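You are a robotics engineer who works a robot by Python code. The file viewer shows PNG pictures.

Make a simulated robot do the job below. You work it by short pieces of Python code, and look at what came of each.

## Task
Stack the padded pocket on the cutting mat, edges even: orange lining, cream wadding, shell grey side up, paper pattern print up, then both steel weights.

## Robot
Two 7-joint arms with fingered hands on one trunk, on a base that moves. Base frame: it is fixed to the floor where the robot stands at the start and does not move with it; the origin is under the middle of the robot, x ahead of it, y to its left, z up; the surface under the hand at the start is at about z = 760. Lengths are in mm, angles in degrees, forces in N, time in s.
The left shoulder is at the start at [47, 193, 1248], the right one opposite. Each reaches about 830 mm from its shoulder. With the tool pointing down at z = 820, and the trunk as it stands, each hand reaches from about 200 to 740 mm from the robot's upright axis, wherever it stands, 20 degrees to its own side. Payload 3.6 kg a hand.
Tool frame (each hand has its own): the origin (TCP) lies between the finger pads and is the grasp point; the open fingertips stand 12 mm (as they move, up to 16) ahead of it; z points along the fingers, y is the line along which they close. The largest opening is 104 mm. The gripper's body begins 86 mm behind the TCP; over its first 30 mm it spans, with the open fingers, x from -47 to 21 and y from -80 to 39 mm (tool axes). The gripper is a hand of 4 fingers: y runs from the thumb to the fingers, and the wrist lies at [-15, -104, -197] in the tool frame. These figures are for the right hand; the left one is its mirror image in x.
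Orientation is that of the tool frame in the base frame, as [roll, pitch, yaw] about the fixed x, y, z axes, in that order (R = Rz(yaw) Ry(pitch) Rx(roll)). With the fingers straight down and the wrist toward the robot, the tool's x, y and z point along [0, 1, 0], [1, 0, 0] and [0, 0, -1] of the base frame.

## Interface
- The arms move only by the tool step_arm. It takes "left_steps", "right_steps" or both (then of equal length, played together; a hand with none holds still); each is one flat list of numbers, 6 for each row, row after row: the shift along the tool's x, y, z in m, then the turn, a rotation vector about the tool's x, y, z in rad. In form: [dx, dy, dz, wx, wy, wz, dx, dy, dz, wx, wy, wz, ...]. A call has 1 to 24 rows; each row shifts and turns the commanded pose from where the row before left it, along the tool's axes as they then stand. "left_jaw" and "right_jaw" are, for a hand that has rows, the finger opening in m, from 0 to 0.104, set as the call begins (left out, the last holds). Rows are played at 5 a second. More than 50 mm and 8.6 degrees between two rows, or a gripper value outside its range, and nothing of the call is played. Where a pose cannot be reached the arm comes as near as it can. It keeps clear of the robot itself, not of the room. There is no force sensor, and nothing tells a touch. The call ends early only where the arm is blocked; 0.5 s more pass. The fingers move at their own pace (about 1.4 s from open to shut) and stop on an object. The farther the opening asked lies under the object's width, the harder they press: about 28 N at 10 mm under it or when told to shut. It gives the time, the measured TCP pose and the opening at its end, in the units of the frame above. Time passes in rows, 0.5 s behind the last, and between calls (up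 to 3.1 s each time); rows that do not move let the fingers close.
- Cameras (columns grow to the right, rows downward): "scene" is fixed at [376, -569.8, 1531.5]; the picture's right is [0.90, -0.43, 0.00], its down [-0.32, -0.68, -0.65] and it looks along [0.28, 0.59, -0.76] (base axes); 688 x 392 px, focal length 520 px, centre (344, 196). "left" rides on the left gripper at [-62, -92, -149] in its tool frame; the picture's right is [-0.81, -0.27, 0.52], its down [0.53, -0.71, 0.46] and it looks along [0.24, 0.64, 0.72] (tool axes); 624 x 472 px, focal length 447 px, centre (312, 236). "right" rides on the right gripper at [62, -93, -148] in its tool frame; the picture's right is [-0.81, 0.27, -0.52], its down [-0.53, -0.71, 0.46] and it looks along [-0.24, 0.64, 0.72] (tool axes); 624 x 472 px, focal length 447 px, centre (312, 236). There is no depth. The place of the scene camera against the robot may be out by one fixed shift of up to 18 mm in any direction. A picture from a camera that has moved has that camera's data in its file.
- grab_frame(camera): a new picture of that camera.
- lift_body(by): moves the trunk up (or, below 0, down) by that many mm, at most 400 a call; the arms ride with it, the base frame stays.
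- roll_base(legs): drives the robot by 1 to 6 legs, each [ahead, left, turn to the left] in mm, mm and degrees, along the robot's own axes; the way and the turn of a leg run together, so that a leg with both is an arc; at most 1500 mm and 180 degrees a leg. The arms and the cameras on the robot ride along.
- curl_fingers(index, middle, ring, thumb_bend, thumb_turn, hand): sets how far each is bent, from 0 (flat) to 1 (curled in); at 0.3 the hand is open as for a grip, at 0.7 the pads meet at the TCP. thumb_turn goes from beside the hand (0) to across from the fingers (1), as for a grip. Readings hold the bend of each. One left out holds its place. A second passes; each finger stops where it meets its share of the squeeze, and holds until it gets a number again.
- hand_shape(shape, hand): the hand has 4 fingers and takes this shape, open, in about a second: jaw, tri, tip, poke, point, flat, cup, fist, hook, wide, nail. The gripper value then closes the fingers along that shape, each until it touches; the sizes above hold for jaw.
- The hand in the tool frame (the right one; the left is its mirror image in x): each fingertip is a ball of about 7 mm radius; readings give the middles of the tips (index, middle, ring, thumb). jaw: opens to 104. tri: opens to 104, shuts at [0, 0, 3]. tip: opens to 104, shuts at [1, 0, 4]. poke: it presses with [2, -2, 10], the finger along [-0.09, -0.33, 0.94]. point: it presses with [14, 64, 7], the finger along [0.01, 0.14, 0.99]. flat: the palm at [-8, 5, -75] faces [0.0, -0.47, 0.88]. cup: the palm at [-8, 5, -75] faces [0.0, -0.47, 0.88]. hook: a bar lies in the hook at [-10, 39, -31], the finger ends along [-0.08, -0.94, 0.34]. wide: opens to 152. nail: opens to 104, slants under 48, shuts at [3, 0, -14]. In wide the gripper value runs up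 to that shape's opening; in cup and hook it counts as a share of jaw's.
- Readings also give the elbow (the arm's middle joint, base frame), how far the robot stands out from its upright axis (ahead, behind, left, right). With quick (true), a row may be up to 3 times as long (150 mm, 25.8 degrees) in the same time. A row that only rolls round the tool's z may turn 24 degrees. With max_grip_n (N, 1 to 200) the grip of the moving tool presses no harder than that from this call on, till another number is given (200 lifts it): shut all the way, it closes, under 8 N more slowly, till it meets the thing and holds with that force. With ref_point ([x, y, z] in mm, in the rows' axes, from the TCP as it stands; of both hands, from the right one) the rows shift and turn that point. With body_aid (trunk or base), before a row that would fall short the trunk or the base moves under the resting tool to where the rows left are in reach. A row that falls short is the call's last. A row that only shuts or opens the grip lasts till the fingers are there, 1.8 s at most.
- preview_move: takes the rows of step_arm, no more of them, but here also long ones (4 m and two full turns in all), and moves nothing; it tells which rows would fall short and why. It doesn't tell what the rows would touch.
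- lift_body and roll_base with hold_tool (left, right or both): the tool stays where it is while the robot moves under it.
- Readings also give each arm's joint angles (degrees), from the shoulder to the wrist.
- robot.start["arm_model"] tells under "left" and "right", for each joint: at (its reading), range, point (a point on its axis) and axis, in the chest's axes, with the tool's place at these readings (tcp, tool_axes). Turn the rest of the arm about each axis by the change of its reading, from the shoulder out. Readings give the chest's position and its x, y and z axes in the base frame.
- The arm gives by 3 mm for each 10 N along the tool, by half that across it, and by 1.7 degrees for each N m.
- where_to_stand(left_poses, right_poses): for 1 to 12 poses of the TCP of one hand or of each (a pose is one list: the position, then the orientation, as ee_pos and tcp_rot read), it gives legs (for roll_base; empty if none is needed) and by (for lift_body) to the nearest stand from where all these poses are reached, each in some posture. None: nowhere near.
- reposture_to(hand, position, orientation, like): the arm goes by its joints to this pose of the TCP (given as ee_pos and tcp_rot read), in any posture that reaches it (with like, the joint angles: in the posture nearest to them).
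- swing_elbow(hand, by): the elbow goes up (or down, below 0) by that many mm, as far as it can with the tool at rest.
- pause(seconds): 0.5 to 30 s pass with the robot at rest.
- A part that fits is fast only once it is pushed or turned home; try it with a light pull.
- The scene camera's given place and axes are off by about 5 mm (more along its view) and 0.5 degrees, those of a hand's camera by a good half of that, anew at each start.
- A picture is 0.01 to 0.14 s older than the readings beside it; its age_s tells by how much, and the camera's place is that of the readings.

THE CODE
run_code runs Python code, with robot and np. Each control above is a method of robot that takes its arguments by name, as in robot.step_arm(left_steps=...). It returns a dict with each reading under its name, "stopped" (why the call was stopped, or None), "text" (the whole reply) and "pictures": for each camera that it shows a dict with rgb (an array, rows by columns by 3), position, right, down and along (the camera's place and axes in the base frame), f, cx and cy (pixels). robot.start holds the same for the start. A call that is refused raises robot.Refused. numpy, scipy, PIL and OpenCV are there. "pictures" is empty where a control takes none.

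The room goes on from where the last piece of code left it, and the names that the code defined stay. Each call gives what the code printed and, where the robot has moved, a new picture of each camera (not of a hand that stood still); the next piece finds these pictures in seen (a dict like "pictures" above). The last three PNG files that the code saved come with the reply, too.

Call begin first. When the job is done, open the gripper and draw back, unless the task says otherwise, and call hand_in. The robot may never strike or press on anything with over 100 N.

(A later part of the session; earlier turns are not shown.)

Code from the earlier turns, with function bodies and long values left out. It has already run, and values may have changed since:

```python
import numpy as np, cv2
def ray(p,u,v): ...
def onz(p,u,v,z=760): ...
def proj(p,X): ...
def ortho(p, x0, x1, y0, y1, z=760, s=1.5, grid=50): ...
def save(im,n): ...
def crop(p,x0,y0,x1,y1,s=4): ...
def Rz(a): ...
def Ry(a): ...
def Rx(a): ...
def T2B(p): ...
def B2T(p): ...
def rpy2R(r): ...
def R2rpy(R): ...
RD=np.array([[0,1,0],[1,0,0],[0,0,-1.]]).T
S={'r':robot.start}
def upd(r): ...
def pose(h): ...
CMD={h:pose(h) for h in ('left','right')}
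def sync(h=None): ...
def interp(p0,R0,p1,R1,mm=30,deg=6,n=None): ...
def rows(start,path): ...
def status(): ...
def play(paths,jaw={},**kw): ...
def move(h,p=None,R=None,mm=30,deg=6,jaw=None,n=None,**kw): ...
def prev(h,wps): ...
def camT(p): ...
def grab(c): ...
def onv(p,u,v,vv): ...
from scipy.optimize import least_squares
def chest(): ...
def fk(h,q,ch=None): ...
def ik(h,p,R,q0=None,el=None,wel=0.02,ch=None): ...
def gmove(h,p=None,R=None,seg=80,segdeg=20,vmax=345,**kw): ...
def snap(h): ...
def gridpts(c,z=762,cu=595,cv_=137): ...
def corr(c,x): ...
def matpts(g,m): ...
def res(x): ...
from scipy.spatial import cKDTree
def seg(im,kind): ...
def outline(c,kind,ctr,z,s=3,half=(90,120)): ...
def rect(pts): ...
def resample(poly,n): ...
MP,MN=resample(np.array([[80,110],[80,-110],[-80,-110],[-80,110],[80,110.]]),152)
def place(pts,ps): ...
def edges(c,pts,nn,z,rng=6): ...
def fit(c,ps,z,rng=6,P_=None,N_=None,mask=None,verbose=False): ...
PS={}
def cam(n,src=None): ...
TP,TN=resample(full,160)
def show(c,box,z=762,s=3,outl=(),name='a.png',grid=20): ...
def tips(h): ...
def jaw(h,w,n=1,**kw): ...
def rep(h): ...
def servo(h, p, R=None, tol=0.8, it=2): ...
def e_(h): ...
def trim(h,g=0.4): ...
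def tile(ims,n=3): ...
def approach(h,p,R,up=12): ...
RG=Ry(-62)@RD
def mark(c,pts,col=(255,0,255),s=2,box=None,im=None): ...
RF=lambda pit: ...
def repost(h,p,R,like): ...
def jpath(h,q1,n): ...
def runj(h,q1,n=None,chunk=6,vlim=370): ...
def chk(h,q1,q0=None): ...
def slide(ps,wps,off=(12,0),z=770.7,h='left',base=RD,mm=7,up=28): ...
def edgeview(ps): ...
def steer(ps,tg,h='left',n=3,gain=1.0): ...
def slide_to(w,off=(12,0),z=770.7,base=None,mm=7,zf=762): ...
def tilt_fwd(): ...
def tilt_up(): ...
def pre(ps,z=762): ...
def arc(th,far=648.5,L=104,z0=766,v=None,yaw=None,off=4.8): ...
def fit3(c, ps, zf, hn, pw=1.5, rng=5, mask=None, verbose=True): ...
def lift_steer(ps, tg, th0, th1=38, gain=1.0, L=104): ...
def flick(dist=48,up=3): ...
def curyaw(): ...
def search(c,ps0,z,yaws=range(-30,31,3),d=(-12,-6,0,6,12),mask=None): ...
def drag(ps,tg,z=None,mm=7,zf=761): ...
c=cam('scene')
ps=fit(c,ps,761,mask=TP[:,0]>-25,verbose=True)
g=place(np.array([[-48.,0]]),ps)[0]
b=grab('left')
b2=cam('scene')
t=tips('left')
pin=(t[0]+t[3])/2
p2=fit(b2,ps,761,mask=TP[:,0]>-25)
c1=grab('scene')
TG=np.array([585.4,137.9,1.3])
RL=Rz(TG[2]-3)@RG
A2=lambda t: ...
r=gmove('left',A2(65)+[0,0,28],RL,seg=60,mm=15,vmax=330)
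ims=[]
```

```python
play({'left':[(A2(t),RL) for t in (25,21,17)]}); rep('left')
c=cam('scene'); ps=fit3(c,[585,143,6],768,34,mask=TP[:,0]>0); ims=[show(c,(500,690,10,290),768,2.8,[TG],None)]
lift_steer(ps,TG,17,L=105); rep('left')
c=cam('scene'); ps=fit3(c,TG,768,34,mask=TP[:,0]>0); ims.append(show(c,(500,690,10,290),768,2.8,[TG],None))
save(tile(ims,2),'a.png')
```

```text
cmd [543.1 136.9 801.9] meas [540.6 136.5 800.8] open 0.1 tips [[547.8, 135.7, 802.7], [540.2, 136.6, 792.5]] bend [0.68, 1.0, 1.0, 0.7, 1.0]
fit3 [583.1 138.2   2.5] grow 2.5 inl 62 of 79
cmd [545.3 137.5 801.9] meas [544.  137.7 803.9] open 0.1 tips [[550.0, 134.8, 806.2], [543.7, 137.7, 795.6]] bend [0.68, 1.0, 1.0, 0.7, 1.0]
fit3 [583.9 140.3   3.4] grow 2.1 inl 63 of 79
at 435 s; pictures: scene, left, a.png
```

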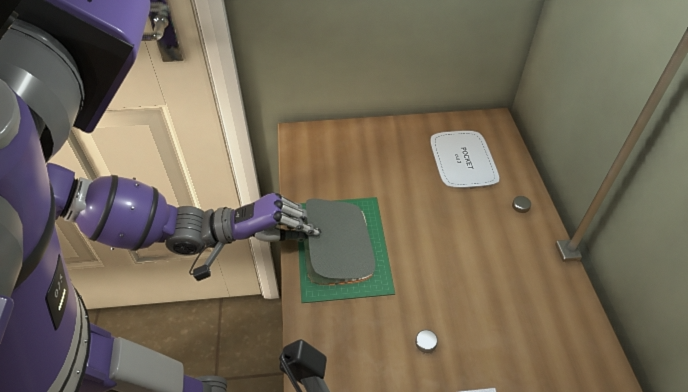

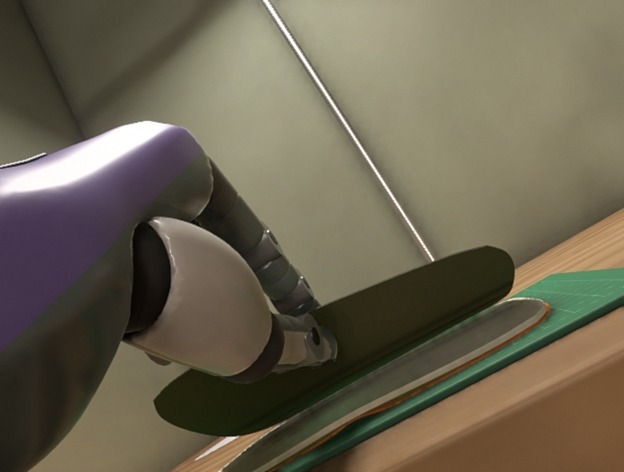

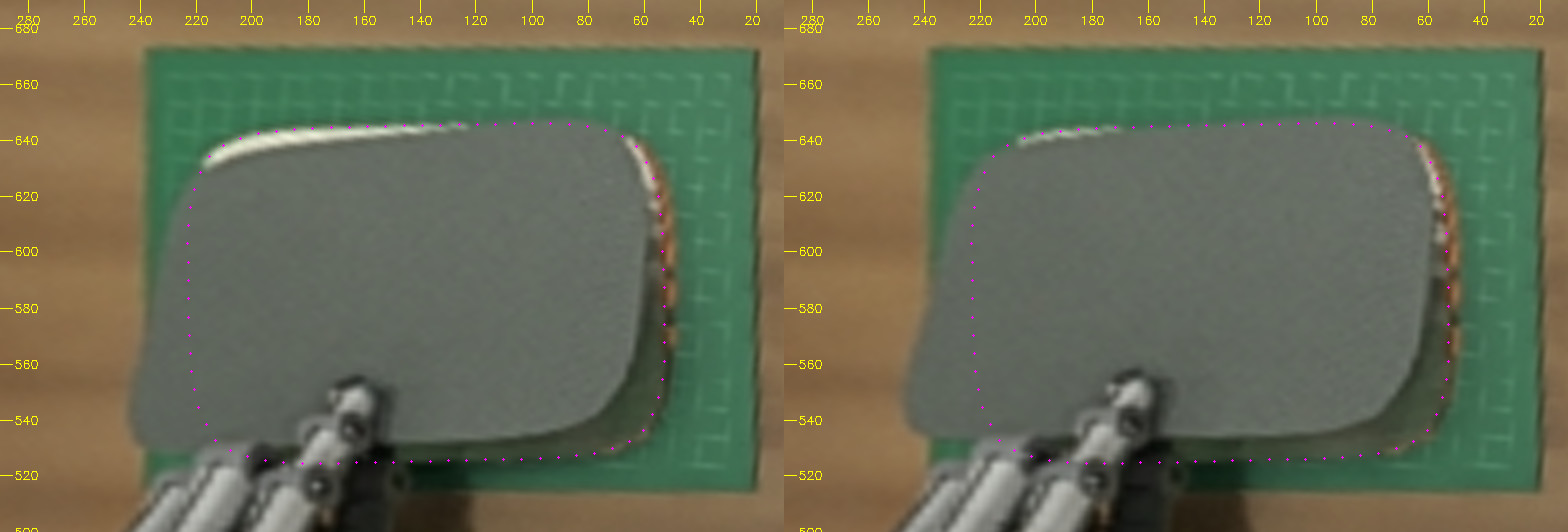

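```python
def fitc(c,ps,zf,hn=0,pw=1.5,rng=9,mask=None,thr=14,verbose=True,ret=False,chroma=False):
    s=(60-TP[:,0])/120; Z=zf+hn*s**pw
    sg=np.linspace(0,1,200); dz=hn*pw*sg**(pw-1)/120; short=np.cumsum(1-np.sqrt(np.clip(1-dz**2,0,1)))*120/200
    Pq=TP.copy(); Pq[:,0]+=np.interp(s,sg,short)
    ps=np.array(ps,float); ds=np.arange(-rng,rng+.01,.2)
    for it in range(3):
        pts=place(Pq,ps); nn=place(TN,[0,0,ps[2]])
        Q=pts[:,None,:]+nn[:,None,:]*ds[None,:,None]
        uv=proj(c,np.concatenate([Q,np.broadcast_to(Z[:,None,None],Q.shape[:2]+(1,))],-1)).astype(np.float32)
        im=cv2.remap(np.ascontiguousarray(c['rgb']).astype(np.float32),uv[...,0],uv[...,1],cv2.INTER_LINEAR)
        ref=im[:,:10].mean(1,keepdims=True); D=np.linalg.norm(im-ref,axis=2)
        d=np.zeros(len(pts)); ok=np.zeros(len(pts),bool)
        H_,W_=c['rgb'].shape[:2]; ins=((uv[...,0]>1)&(uv[...,0]<W_-2)&(uv[...,1]>1)&(uv[...,1]<H_-2)).all(1)
        for k in range(len(pts)):
            j=np.nonzero(D[k]>thr*1.6)[0]
            if len(j)==0 or j[0]<10 or not ins[k]: continue
            j=j[0]; top=D[k,j:j+14].max(); j2=np.nonzero(D[k]>max(thr,top/2))[0][0]
            d[k]=ds[j2]-0.1; ok[k]=True
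        if mask is not None: ok&=mask
        e=pts+nn*d[:,None]
        f=lambda x:((e-place(Pq,x))*place(TN,[0,0,x[2]])).sum(1)[ok]-x[3]
        s_=least_squares(lambda x:np.r_[f(x),x[3]*2],np.r_[ps,0],loss='cauchy',f_scale=0.7); ps=s_.x[:3]
    if verbose: print('fitc',ps.round(1),'grow %.1f'%s_.x[3],'inl',(abs(f(s_.x))<1).sum(),'of',ok.sum())
    return ps
ps=fitc(c,[585,141,4],768,34,mask=TP[:,0]>-20)
for pw in (1.0,1.25,2): fitc(c,ps,768,34,pw=pw,mask=TP[:,0]>-20)
```

```text
fitc [582.4 140.2   4.3] grow 3.0 inl 76 of 93
fitc [582.9 137.1   3.9] grow 2.6 inl 72 of 93
fitc [582.3 139.1   4.1] grow 3.1 inl 77 of 93
fitc [582.4 141.7   4.5] grow 2.8 inl 68 of 93
at 435 s; pictures: none, as the robot has not moved
```

```python
lift_steer(np.array([584.7,137.3,3.8]),TG,17,L=105); rep('left')
p,R=CMD['left']; move('left',p+[-2.6,0,-9],mm=3); rep('left')
c=cam('scene'); ps=fitc(c,TG,768,24,pw=1.25,mask=TP[:,0]>-30)
show(c,(500,690,10,290),768,4,[TG])
```

```text
cmd [546.1 139.8 801.9] meas [544.5 140.2 802.6] open 0.1 tips [[550.3, 137.1, 804.9], [544.2, 140.2, 794.3]] bend [0.68, 1.0, 1.0, 0.7, 1.0]
cmd [543.5 139.8 792.9] meas [542.9 140.2 793. ] open 0.1 tips [[548.7, 137.1, 795.3], [542.5, 140.3, 784.7]] bend [0.68, 1.0, 1.0, 0.7, 1.0]
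fitc [586.6 138.3   1.7] grow 0.8 inl 85 of 99
at 439 s; pictures: scene, left, a.png
```

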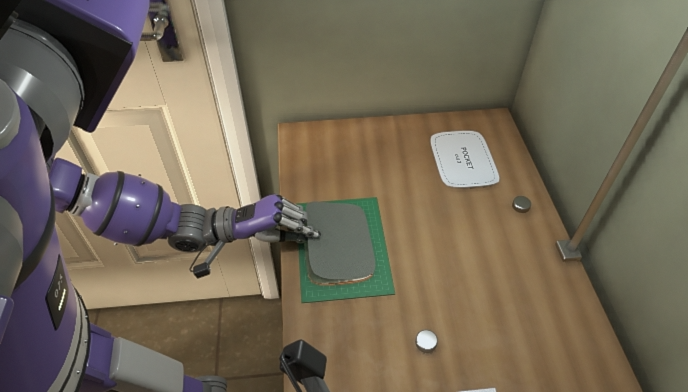

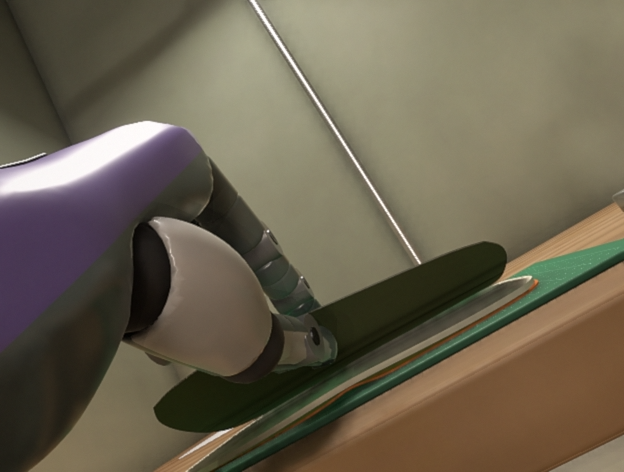

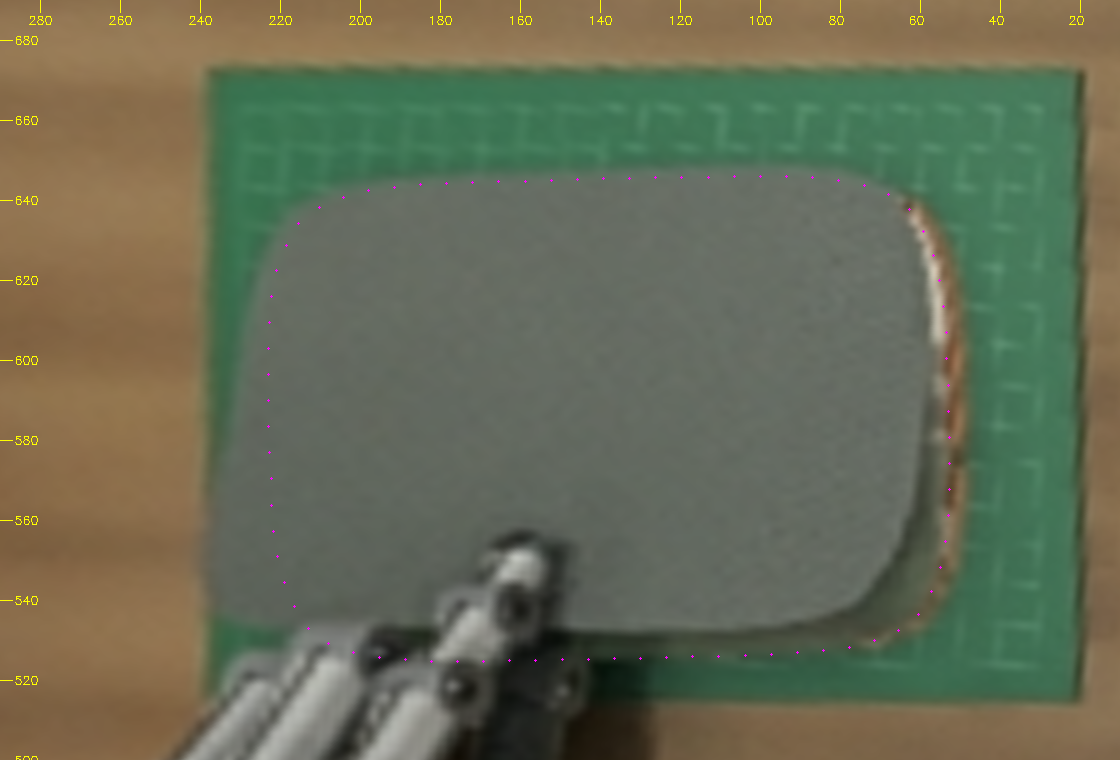

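```python
p,R=CMD['left']; move('left',p+[-1.8,-1.0,0.5],n=2); rep('left')
c=cam('scene'); ps=fitc(c,TG,768,24,pw=1.25,mask=TP[:,0]>-30)
jaw('left',12); rep('left')
c=cam('scene'); ps=fitc(c,TG,768,18,pw=1.25,mask=TP[:,0]>-30)
show(c,(500,690,10,290),768,4,[TG])
```

```text
cmd [541.7 138.8 793.4] meas [540.3 140.4 793.9] open 0.1 tips [[546.1, 137.3, 796.2], [539.9, 140.4, 785.6]] bend [0.68, 1.0, 1.0, 0.7, 1.0]
fitc [583.9 137.2   1.7] grow 1.4 inl 84 of 99
cmd [541.7 138.8 793.4] meas [540.3 140.4 793.9] open 11.6 tips [[550.3, 138.0, 804.3], [536.7, 140.9, 779.4]] bend [0.64, 0.93, 0.95, 0.66, 1.0]
fitc [583.  137.6   1.2] grow 0.2 inl 90 of 99
at 441 s; pictures: scene, left, a.png
```

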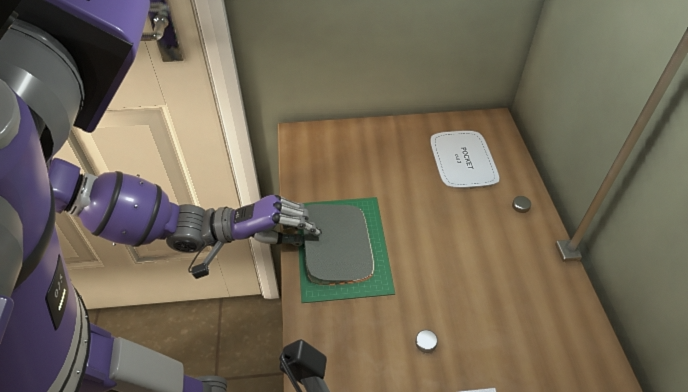

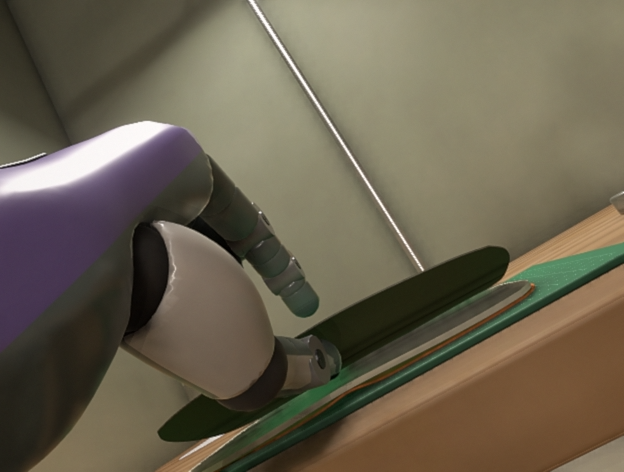

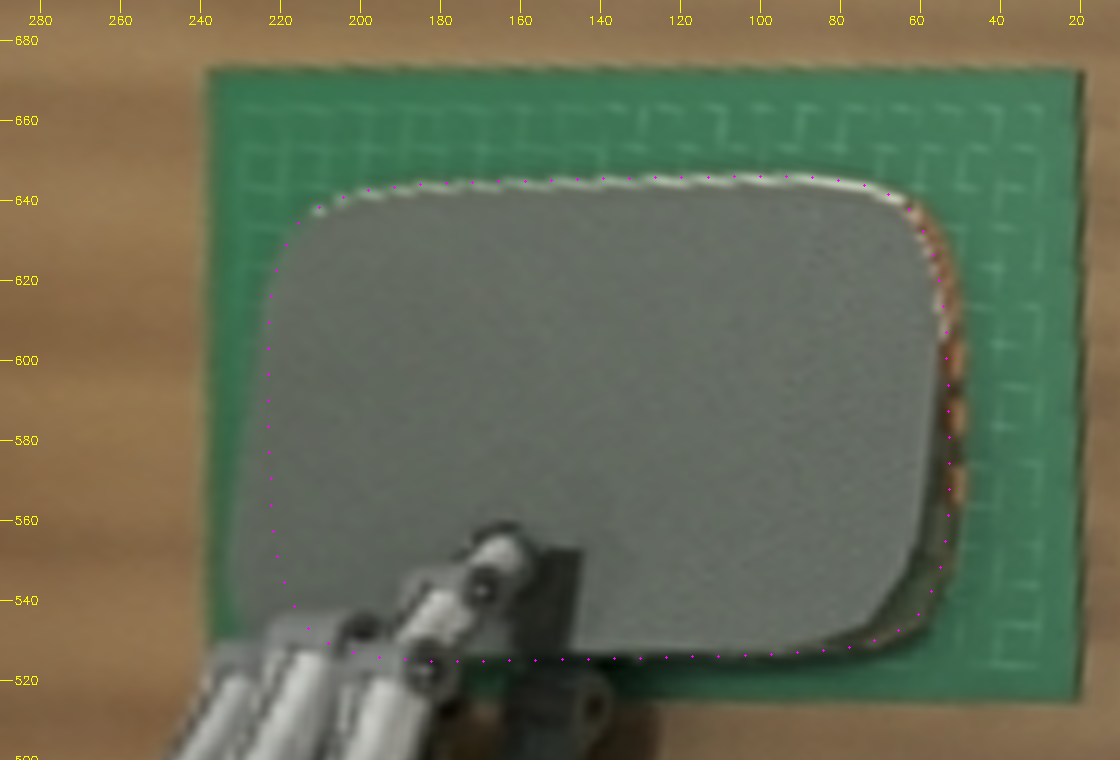

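```python
for i in range(3):
    du=TG[0]+0.3-ps[0]
    if abs(du)<0.9: break
    p,R=CMD['left']; move('left',p+[du,0,0],n=2); rep('left')
    c=cam('scene'); ps=fitc(c,TG,768,18,pw=1.25,mask=TP[:,0]>-30)
show(c,(500,690,10,290),768,4,[TG])
```

```text
cmd [544.3 138.8 793.4] meas [542.2 137.8 793.4] open 12.0 tips [[551.9, 136.0, 803.1], [538.5, 138.4, 778.9]] bend [0.65, 0.93, 0.95, 0.66, 1.0]
fitc [585.8 137.    1.2] grow 0.3 inl 87 of 99
at 442 s; pictures: scene, a.png
```

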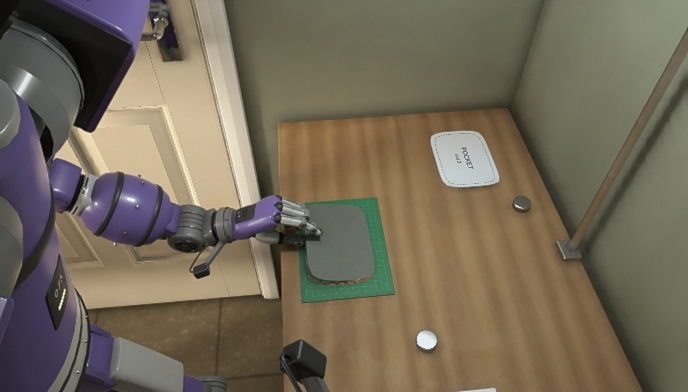

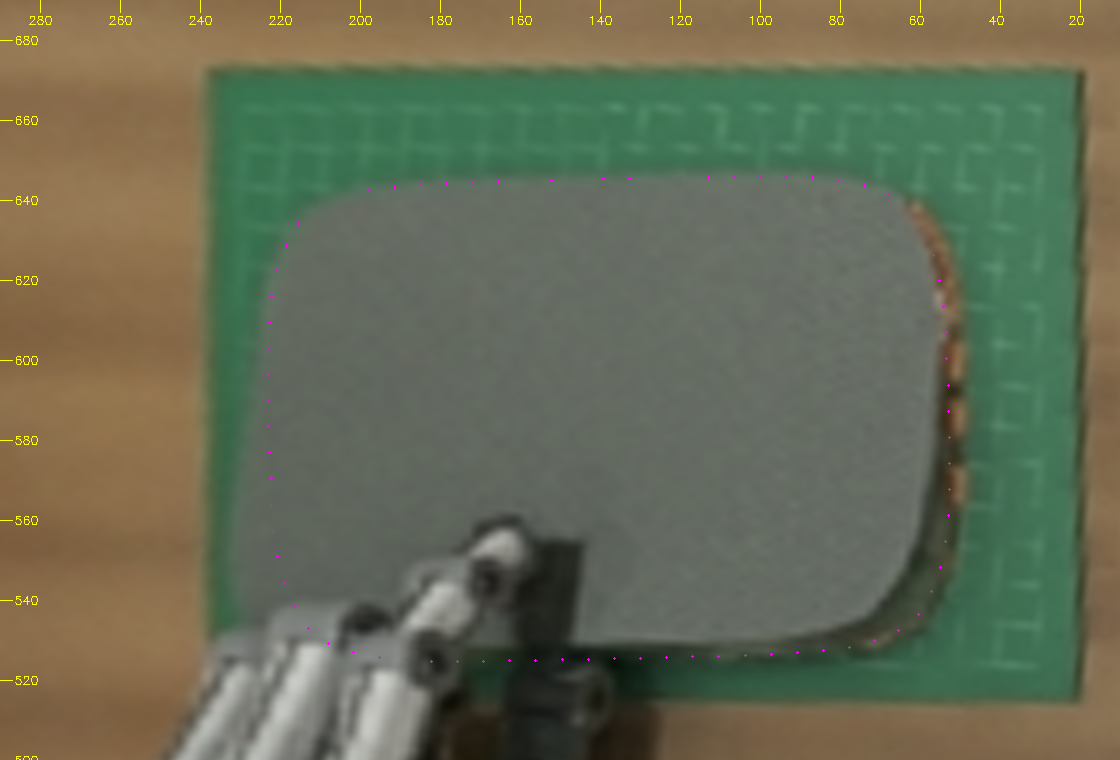

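```python
flick(up=2); rep('left')
c=cam('scene'); ps=fitc(c,ps,768); ims=[show(c,(500,690,10,260),768,3,[TG],None)]
gmove('left',[500,190,805],RG,vmax=330); save(crop(grab('left'),300,250,624,472,3),'b.png')
tilt_up()
gmove('left',[570,200,890],Ry(15)@RD,vmax=335)
c2=cam('left'); p2=fitc(c2,ps,768); print('mat',fit(c2,[594,133,0],763,P_=MP,N_=MN).round(1))
ims.append(show(c2,(500,690,10,260),768,3,[TG],None)); save(tile(ims,2),'a.png'); PS['olive']=ps
```

```text
cmd [496.6 143.4 795.4] meas [495.9 142.9 797.9] open 12.0 tips [[505.7, 141.1, 807.6], [492.3, 143.5, 783.4]] bend [0.65, 0.93, 0.95, 0.66, 1.0]
fitc [586.6 138.5   1.4] grow -0.4 inl 156 of 160
q [-1.5, 32.1, 6.5, 130.8, 23.2, -71.1, 16.6] elbow [208. 248. 992.] err [-2.2 -0.8  0.3] out [479.0, 260.0, 433.0, 555.0]
fitc [587.  138.6   1.5] grow -0.3 inl 134 of 142
mat [595.  133.2   0.1]
at 452 s; pictures: scene, left, b.png, a.png
```

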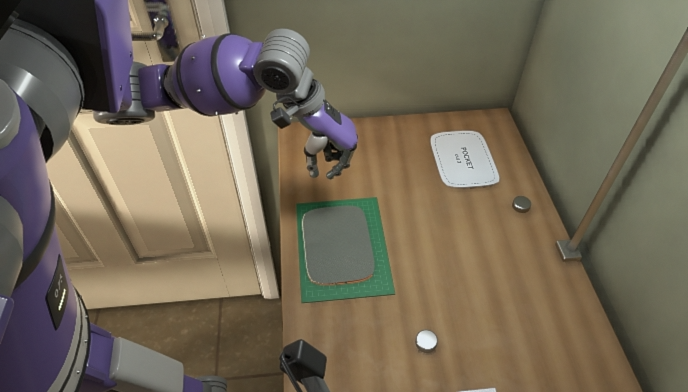

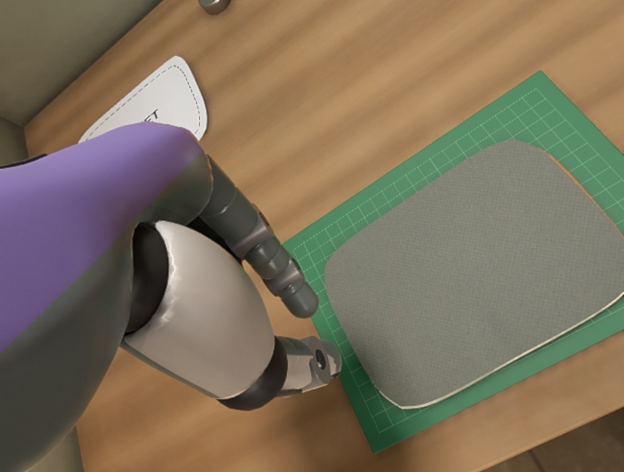

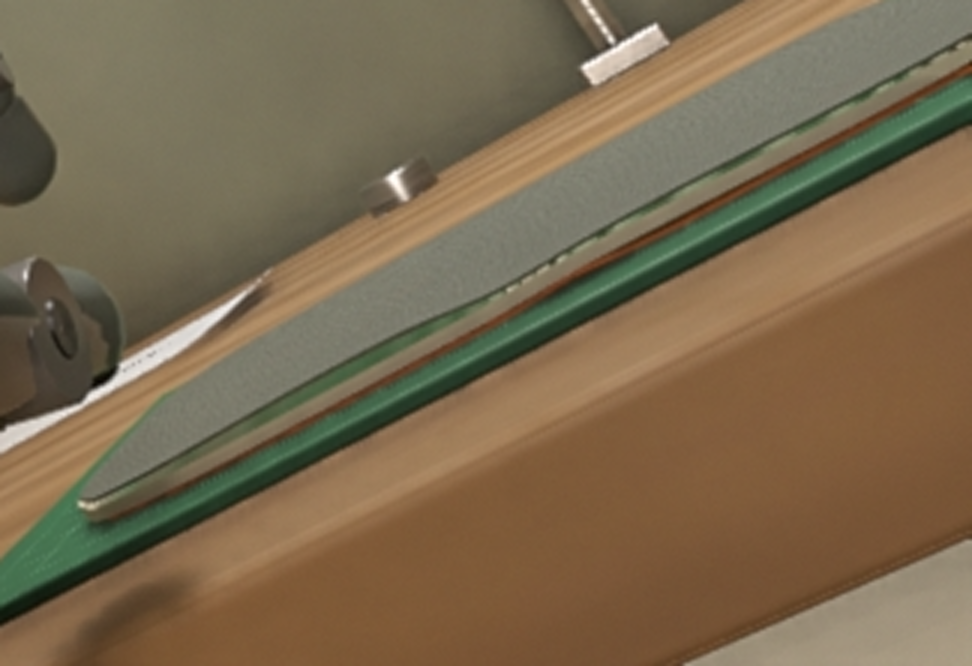

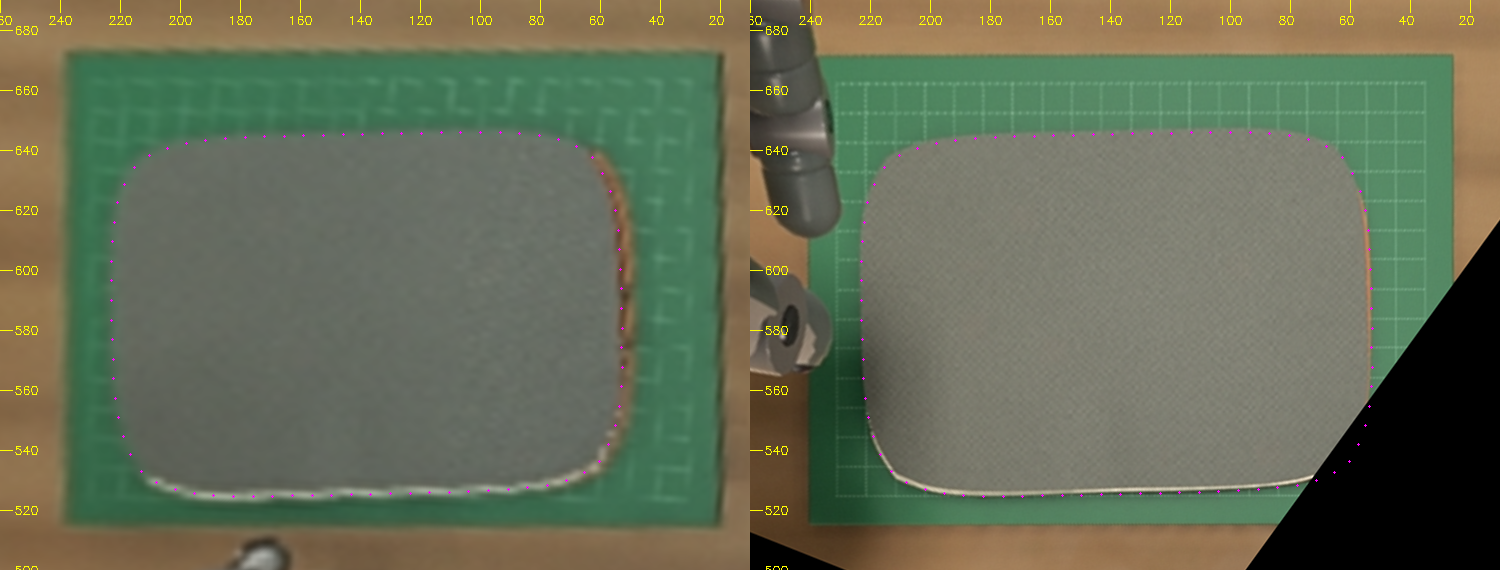

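```python
jaw('left',30)
Rp=Ry(-15)@RD
prev('left',[([750,300,840],Rp),([858,333,800],Rp),([858,333,774],Rp)])
gmove('left',[750,300,840],Rp,vmax=335)
ps=fit(cam('scene'),PS['paper'],760.5,mask=TP[:,1]>-60,verbose=True); print(ps.round(1))
approach('left',[858,333,777],Rp); rep('left')
for z in (775.5,774): move('left',[858,333,z]); rep('left')
move('left',[820,336,774],mm=6); rep('left'); status()
ps=search(cam('scene'),ps+[-38,3,0],760.5,yaws=(-4,0,4),d=(-5,0,5)); print(ps.round(1))
```

```text
every row is in reach
left fingertips at the last pose, as now bent (base frame): [[940.0, 12.0, 775.0], [907.0, 33.0, 819.0], [907.0, 51.0, 826.0], [898.0, 27.0, 765.0]]
grow 0.4 inl 111 of 160
[872.9 332.6  -0.4]
cmd [858. 333. 777.] meas [857.3 333.4 778.5] open 28.6 tips [[879.1, 333.6, 780.7], [835.6, 333.0, 770.4]] bend [0.58, 0.93, 0.95, 0.59, 1.0]
cmd [858.  333.  775.5] meas [857.3 334.7 777.9] open 29.0 tips [[879.2, 334.9, 780.0], [836.3, 333.3, 769.5]] bend [0.58, 0.93, 0.95, 0.59, 1.0]
cmd [858. 333. 774.] meas [859.7 335.5 778.1] open 30.5 tips [[881.6, 335.7, 780.4], [838.7, 334.1, 769.5]] bend [0.58, 0.93, 0.95, 0.58, 1.0]
cmd [820. 336. 774.] meas [822.2 335.9 776.9] open 30.5 tips [[844.1, 336.1, 779.3], [801.2, 336.1, 768.1]] bend [0.58, 0.93, 0.95, 0.58, 1.0]
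left p [822.2 335.9 776.9] err [ 2.2 -0.1  2.9] ang 0.6 open 30.5 elbow [ 408.  248. 1017.] q [43.8, 32.5, -2.2, 51.1, 59.5, -31.7, -36.7]
right p [ 635.3 -346.7 1060.9] err [0.7 0.5 0.6] ang 0.0 open 103.7 elbow [ 379. -596. 1183.] q [64.7, 71.8, -37.7, 140.7, -124.0, 86.7, -121.0]
t 463.2 base [178.6, -187.4, -20.0] out [631.0, 260.0, 528.0, 556.0] chest [ 260. -114. 1255.] trunk [-474.0, 62.0]
grow 0.6 inl 117 of 160
[839.8 338.3  -2.1]
at 463 s; pictures: scene, left
```

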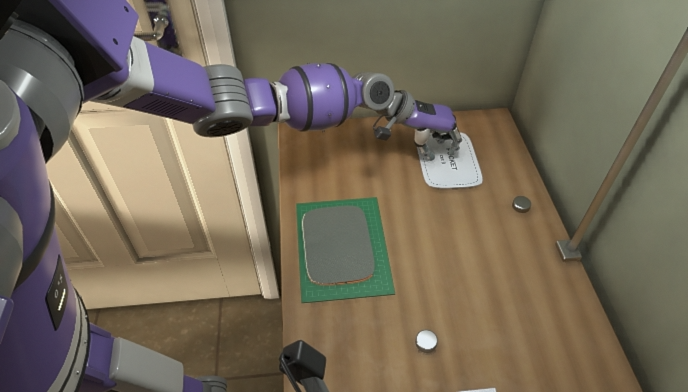

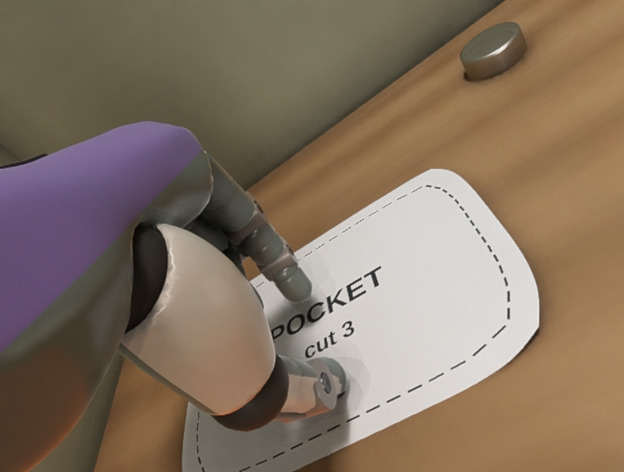

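```python
move('left',[740,340,774.5],mm=7); rep('left')
ps=search(cam('scene'),ps+[-80,4,0],760.5,yaws=(-4,0,4),d=(-5,0,5)); print(ps.round(1))
move('left',CMD['left'][0]+[0,0,20],mm=8); jaw('left',40)
q=place(np.array([[14.,0]]),ps)[0]
approach('left',[q[0],q[1],770],Rz(ps[2])@RD); rep('left')
ps=drag(ps,[690,343,0],zf=760.5)
ps=drag(ps,[600,344,0],zf=760.5)
```

```text
cmd [740.  340.  774.5] meas [742.9 341.2 777.8] open 32.3 tips [[764.8, 341.4, 780.2], [721.8, 341.3, 769.1]] bend [0.58, 0.93, 0.95, 0.57, 1.0]
grow 0.2 inl 107 of 160
[759.9 340.9  -4.9]
cmd [773.8 339.7 770. ] meas [775.1 339.1 771.6] open 37.7 tips [[801.6, 336.4, 768.5], [746.6, 342.3, 768.6]] bend [0.54, 0.93, 0.95, 0.56, 1.0]
cmd [704. 343. 770.] meas [706.1 342.8 771.5] open 41.0 tips [[732.3, 343.1, 768.9], [680.8, 342.3, 769.4]] bend [0.55, 0.93, 0.95, 0.55, 1.0]
grow 0.1 inl 58 of 160
piece [695.4 341.    6.7] elbow [ 323.  287. 1018.] yaw -0.0
cmd [608.8 345.  770. ] meas [610.  344.  772.3] open 40.4 tips [[636.7, 341.6, 768.5], [582.2, 346.7, 769.3]] bend [0.54, 0.93, 0.95, 0.54, 1.0]
grow 0.3 inl 116 of 160
piece [608.2 345.9 -10.3] elbow [ 235.  307. 1035.] yaw -6.7
at 477 s; pictures: scene, left
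```

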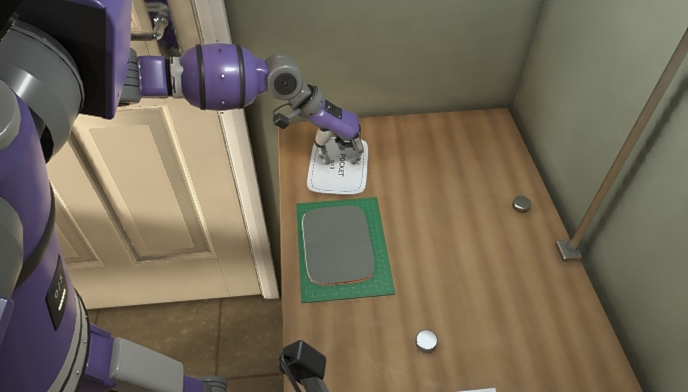

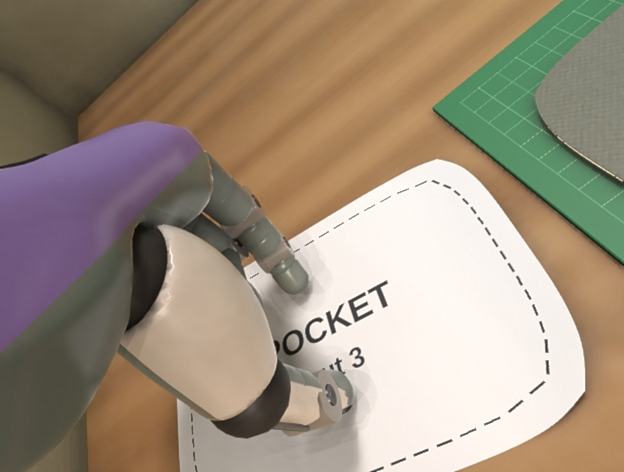

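```python
move('left',CMD['left'][0]+[0,0,18],mm=8)
q=place(np.array([[17.,0]]),ps)[0]
approach('left',[q[0],q[1],770.5],Rz(ps[2]+4)@RD); rep('left')
ps=drag(ps,[570,345,0],zf=760.5,mm=5)
ps=drag(ps,[516,345,0],zf=760.5,mm=5)
```

```text
cmd [624.9 342.9 770.5] meas [624.5 343.8 772. ] open 40.5 tips [[651.1, 341.6, 768.1], [596.3, 347.9, 769.0]] bend [0.54, 0.93, 0.95, 0.55, 1.0]
cmd [587.  345.  770.5] meas [587.3 345.3 771.8] open 39.9 tips [[613.9, 347.9, 768.0], [561.1, 343.1, 769.3]] bend [0.54, 0.93, 0.95, 0.54, 1.0]
grow 0.2 inl 110 of 160
piece [570.7 345.8  -2.8] elbow [ 203.  290. 1024.] yaw 4.0
cmd [532.3 345.  770.5] meas [531.8 344.8 772.3] open 40.5 tips [[558.3, 348.7, 768.5], [503.8, 341.2, 769.5]] bend [0.54, 0.93, 0.95, 0.54, 1.0]
grow 0.4 inl 106 of 160
piece [514.2 346.   -0.5] elbow [ 153.  275. 1035.] yaw 6.8
at 485 s; pictures: scene, left
```

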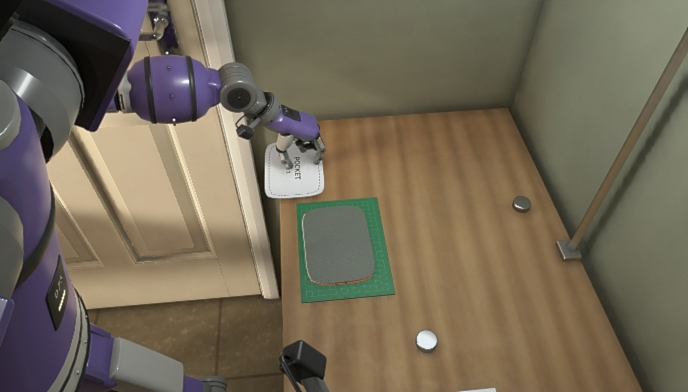

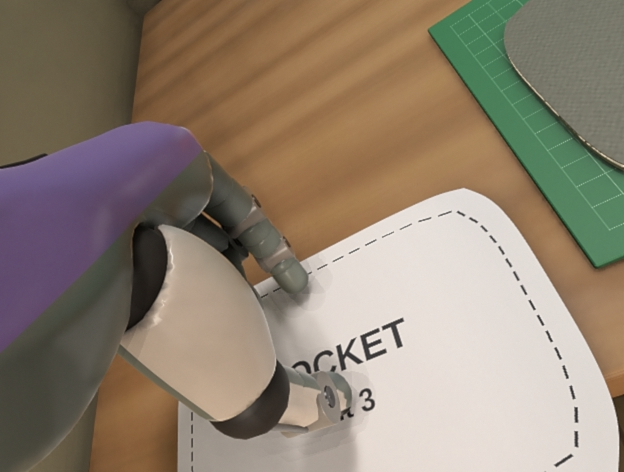

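```python
move('left',CMD['left'][0]+[0,0,30],mm=8)
gmove('left',[530,300,850],RD,vmax=340,jaw=34)
tilt_fwd()
gmove('left',[425,260,820],RG,seg=50,vmax=330)
c=cam('scene'); ps=fit(c,ps,760.5,mask=TP[:,1]>-60,verbose=True); print(ps.round(1)); PS['paper']=ps
print('shell',fitc(c,PS['olive'],768).round(1),'mat',fit(c,[594,133,0],763,P_=MP,N_=MN).round(1))
pre(ps); show(c,(420,620,230,450),760.5,4,[ps],'b.png')
```

```text
q [-28.0, 17.7, 3.8, 102.0, 17.9, 44.2, 0.1] elbow [  78.  176. 1025.] err [-0.8  0.4 -0.9] out [479.0, 260.0, 357.0, 555.0]
grow 0.4 inl 117 of 160
[511.9 341.5  -0.7]
fitc [586.5 138.4   1.3] grow -0.4 inl 156 of 160
shell [586.5 138.4   1.3] mat [594.3 132.1  -0.2]
left p [421.6 342.  760.2] err [-0.1 -0.3 -1.1] ang 0.0 open 33.5 elbow [ 139.  242. 1018.] q [-17.4, 30.6, 4.9, 51.0, 17.4, 80.7, 22.8]
right p [ 634.8 -346.6 1060.5] err [0.2 0.6 0.2] ang 0.0 open 103.7 elbow [ 379. -596. 1184.] q [64.8, 71.8, -37.7, 140.7, -124.0, 86.8, -121.0]
t 501.5 base [178.6, -187.4, -20.0] out [479.0, 260.0, 520.0, 555.0] chest [ 260. -113. 1254.] trunk [-474.0, 62.0]
at 502 s; pictures: scene, left, a.png, b.png
```

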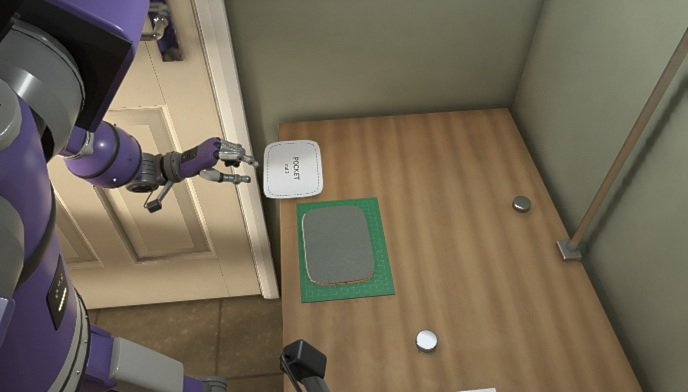

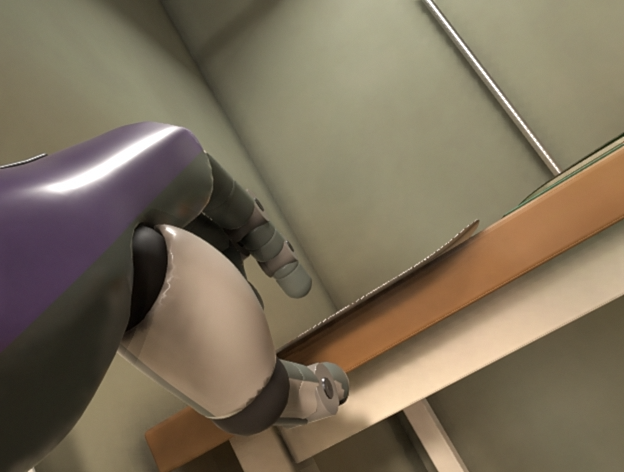

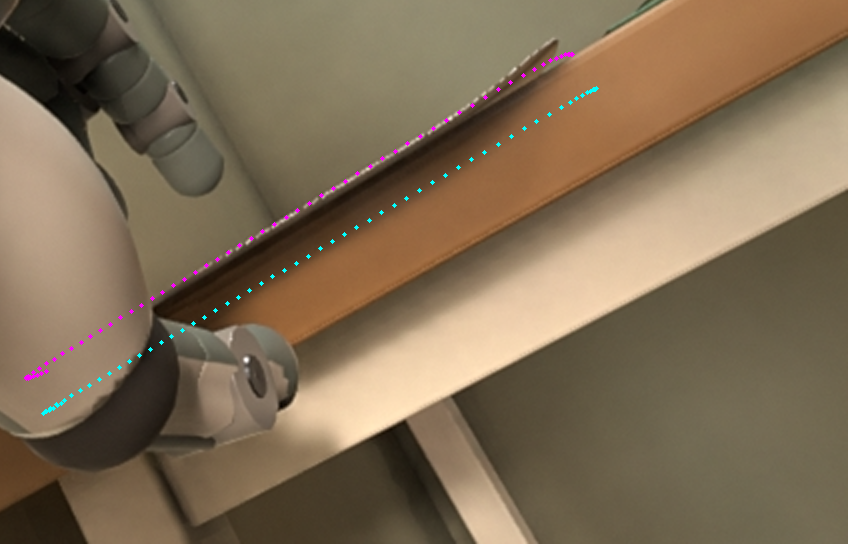

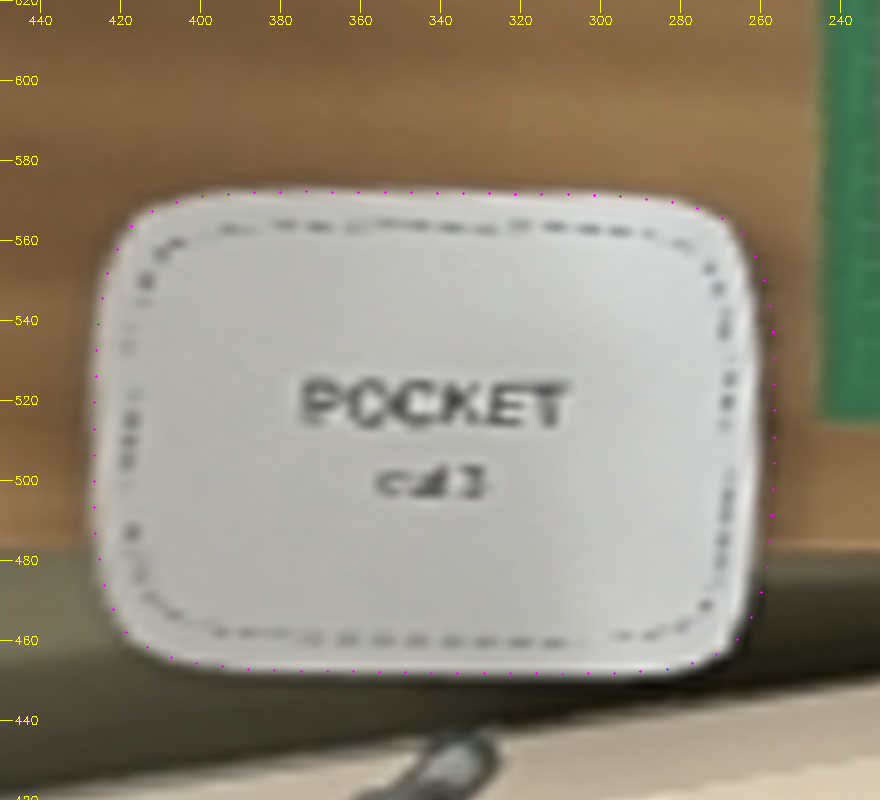

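```python
g=place(np.array([[-47.5,0.7]]),ps)[0]
move('left',[g[0],g[1],764],mm=8); move('left',[g[0],g[1],769],n=1); rep('left')
jaw('left',0,max_grip_n=8); rep('left'); b=grab('left'); b2=cam('scene')
t=tips('left'); pin=(t[0]+t[3])/2; p2=fit3(b2,ps,760.5,8,mask=(TP[:,1]>-60)); print('piece',p2.round(1),'pinch',pin.round(1),'local',(Rz(-p2[2])[:2,:2]@(pin[:2]-p2[:2])).round(1))
r=move('left',[g[0]+4,g[1],795],mm=5); rep('left'); c1=grab('scene')
if not r['stopped']:
    move('left',[490,340,850],mm=8); rep('left'); print(S['r']['left_fingertips'])
save(b['rgb'],'a.png'); save(tile([crop(x,200,60,400,240,2.6) for x in (b2,c1,grab('scene'))]),'b.png')
```

```text
cmd [464.4 342.7 769. ] meas [464.2 343.6 769.6] open 33.5 tips [[479.6, 344.0, 789.1], [454.6, 343.4, 746.1]] bend [0.56, 0.93, 0.95, 0.56, 1.0]
cmd [464.4 342.7 769. ] meas [464.1 343.5 769.4] open 0.0 tips [[471.8, 342.6, 772.9], [464.3, 343.6, 760.9]] bend [0.67, 0.93, 0.95, 0.7, 1.0]
fit3 [515.2 343.2   1.5] grow -0.1 inl 90 of 117
piece [515.2 343.2   1.5] pinch [468.1 343.1 766.9] local [-47.2   1.2]
cmd [468.4 342.7 795. ] meas [467.4 343.5 795.6] open 0.0 tips [[472.9, 341.1, 798.3], [467.7, 342.5, 787.4]] bend [0.7, 1.0, 1.0, 0.7, 1.0]
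cmd [490. 340. 850.] meas [490.  342.1 850.7] open 0.0 tips [[495.5, 339.8, 853.4], [490.3, 341.1, 842.5]] bend [0.7, 1.0, 1.0, 0.7, 1.0]
[[-2.3, 5.0, 3.6], [8.9, -3.0, -59.8], [25.0, -4.4, -65.9], [-1.0, -7.1, 4.1]]
at 509 s; pictures: scene, left, a.png, b.png
```

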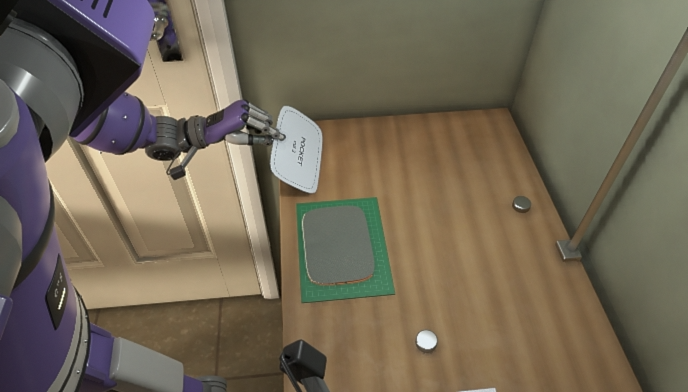

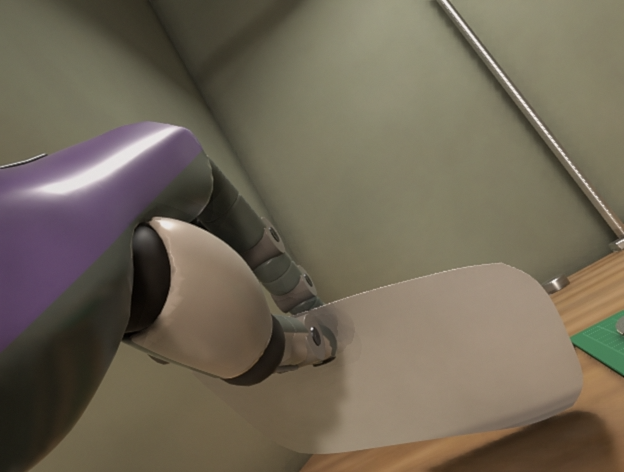

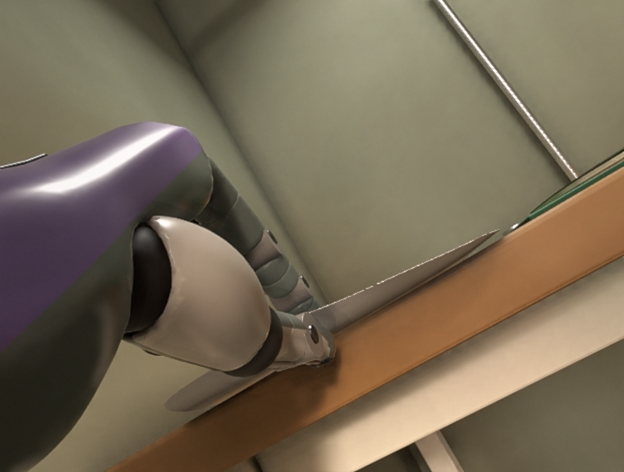

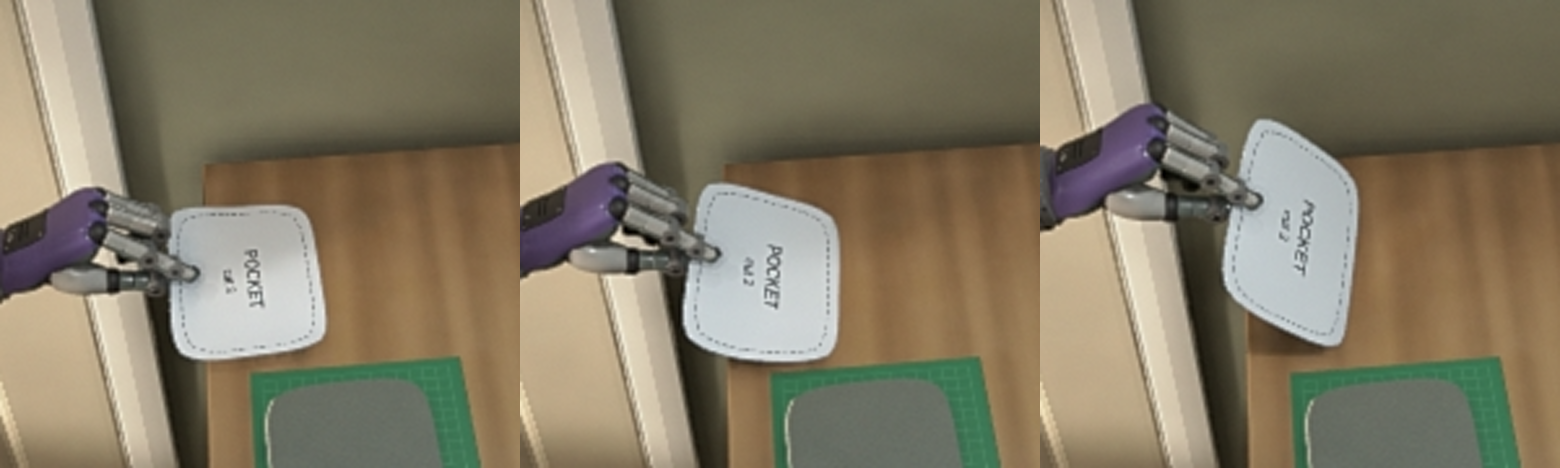

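```python
TG=np.array([585.8,138.1,1.3])
RL=Rz(TG[2]+4)@RG
move('left',[505,335,890],RL,mm=10,deg=2)
A3=lambda t:arc(t,far=646.5,L=107,z0=769+2.2,off=3)+[0,2.5,0]
r=gmove('left',A3(40)+[0,0,45],RL,seg=60,mm=15,vmax=330); trim('left'); status()
move('left',A3(40)+[0,0,22],RL,mm=8); trim('left')
c=cam('scene'); c2=cam('left'); t=tips('left'); pin=(t[0]+t[3])/2
def pose3(x):
    R=Rz(x[0])@Ry(x[1])@Rx(x[2]); L=np.c_[TP-[-47.2,1.2],np.zeros(len(TP))]; L[:,2]=-x[3]*(L[:,0]/100)**2
    return pin+x[4:7]+L@R.T
def contour(c,m):
    cs,_=cv2.findContours(m.astype(np.uint8),cv2.RETR_EXTERNAL,cv2.CHAIN_APPROX_NONE); return max(cs,key=cv2.contourArea)[:,0,:].astype(float)
big=cv2.resize(c['rgb'],None,fx=4,fy=4,interpolation=cv2.INTER_CUBIC); m=seg(big,'paper'); m[:, :4*305]=0; m[:,4*400:]=0; m[4*310:]=0
m=cv2.morphologyEx(m,cv2.MORPH_CLOSE,np.ones((9,9),np.uint8)); m=cv2.morphologyEx(m,cv2.MORPH_OPEN,np.ones((15,15),np.uint8))
K=(contour(c,m)+.5)/4-.5; tr=cKDTree(K)
s_=least_squares(lambda x:np.r_[tr.query(proj(c,pose3(x)))[0],x[4:7]/1.0,x[3]/10],np.array([0,40,0,0,0,0,0.]),loss='soft_l1'); x=s_.x; print(x.round(1),np.median(abs(s_.fun)))
X=pose3(x); print('far edge',X[TP[:,0]>59].round(0)[[0,-1]], 'lowest',X[X[:,2].argmin()].round(0))
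save(mark(c,X[::2],s=4)[500:1300,1000:1800],'a.png')
```

```text
left p [562.2 140.7 887.8] err [0.4 0.4 1.3] ang 0.1 open 0.0 elbow [  78.  126. 1011.] q [-25.6, 8.6, 4.2, 115.2, 19.7, 29.4, -9.7]
right p [ 634.8 -346.5 1060.5] err [0.2 0.7 0.2] ang 0.0 open 103.7 elbow [ 376. -596. 1181.] q [64.5, 71.7, -37.9, 140.6, -124.3, 86.6, -121.0]
t 515.7 base [178.6, -187.4, -20.0] out [479.0, 260.0, 314.0, 555.0] chest [ 260. -113. 1255.] trunk [-474.0, 62.0]
[ 7.6 40.9 20.   9.7  0.5 -0.1  0.2] 0.19402323195684007
far edge [[642. 201. 794.]
 [632. 101. 767.]] lowest [629.  88. 766.]
at 517 s; pictures: scene, left, a.png
```

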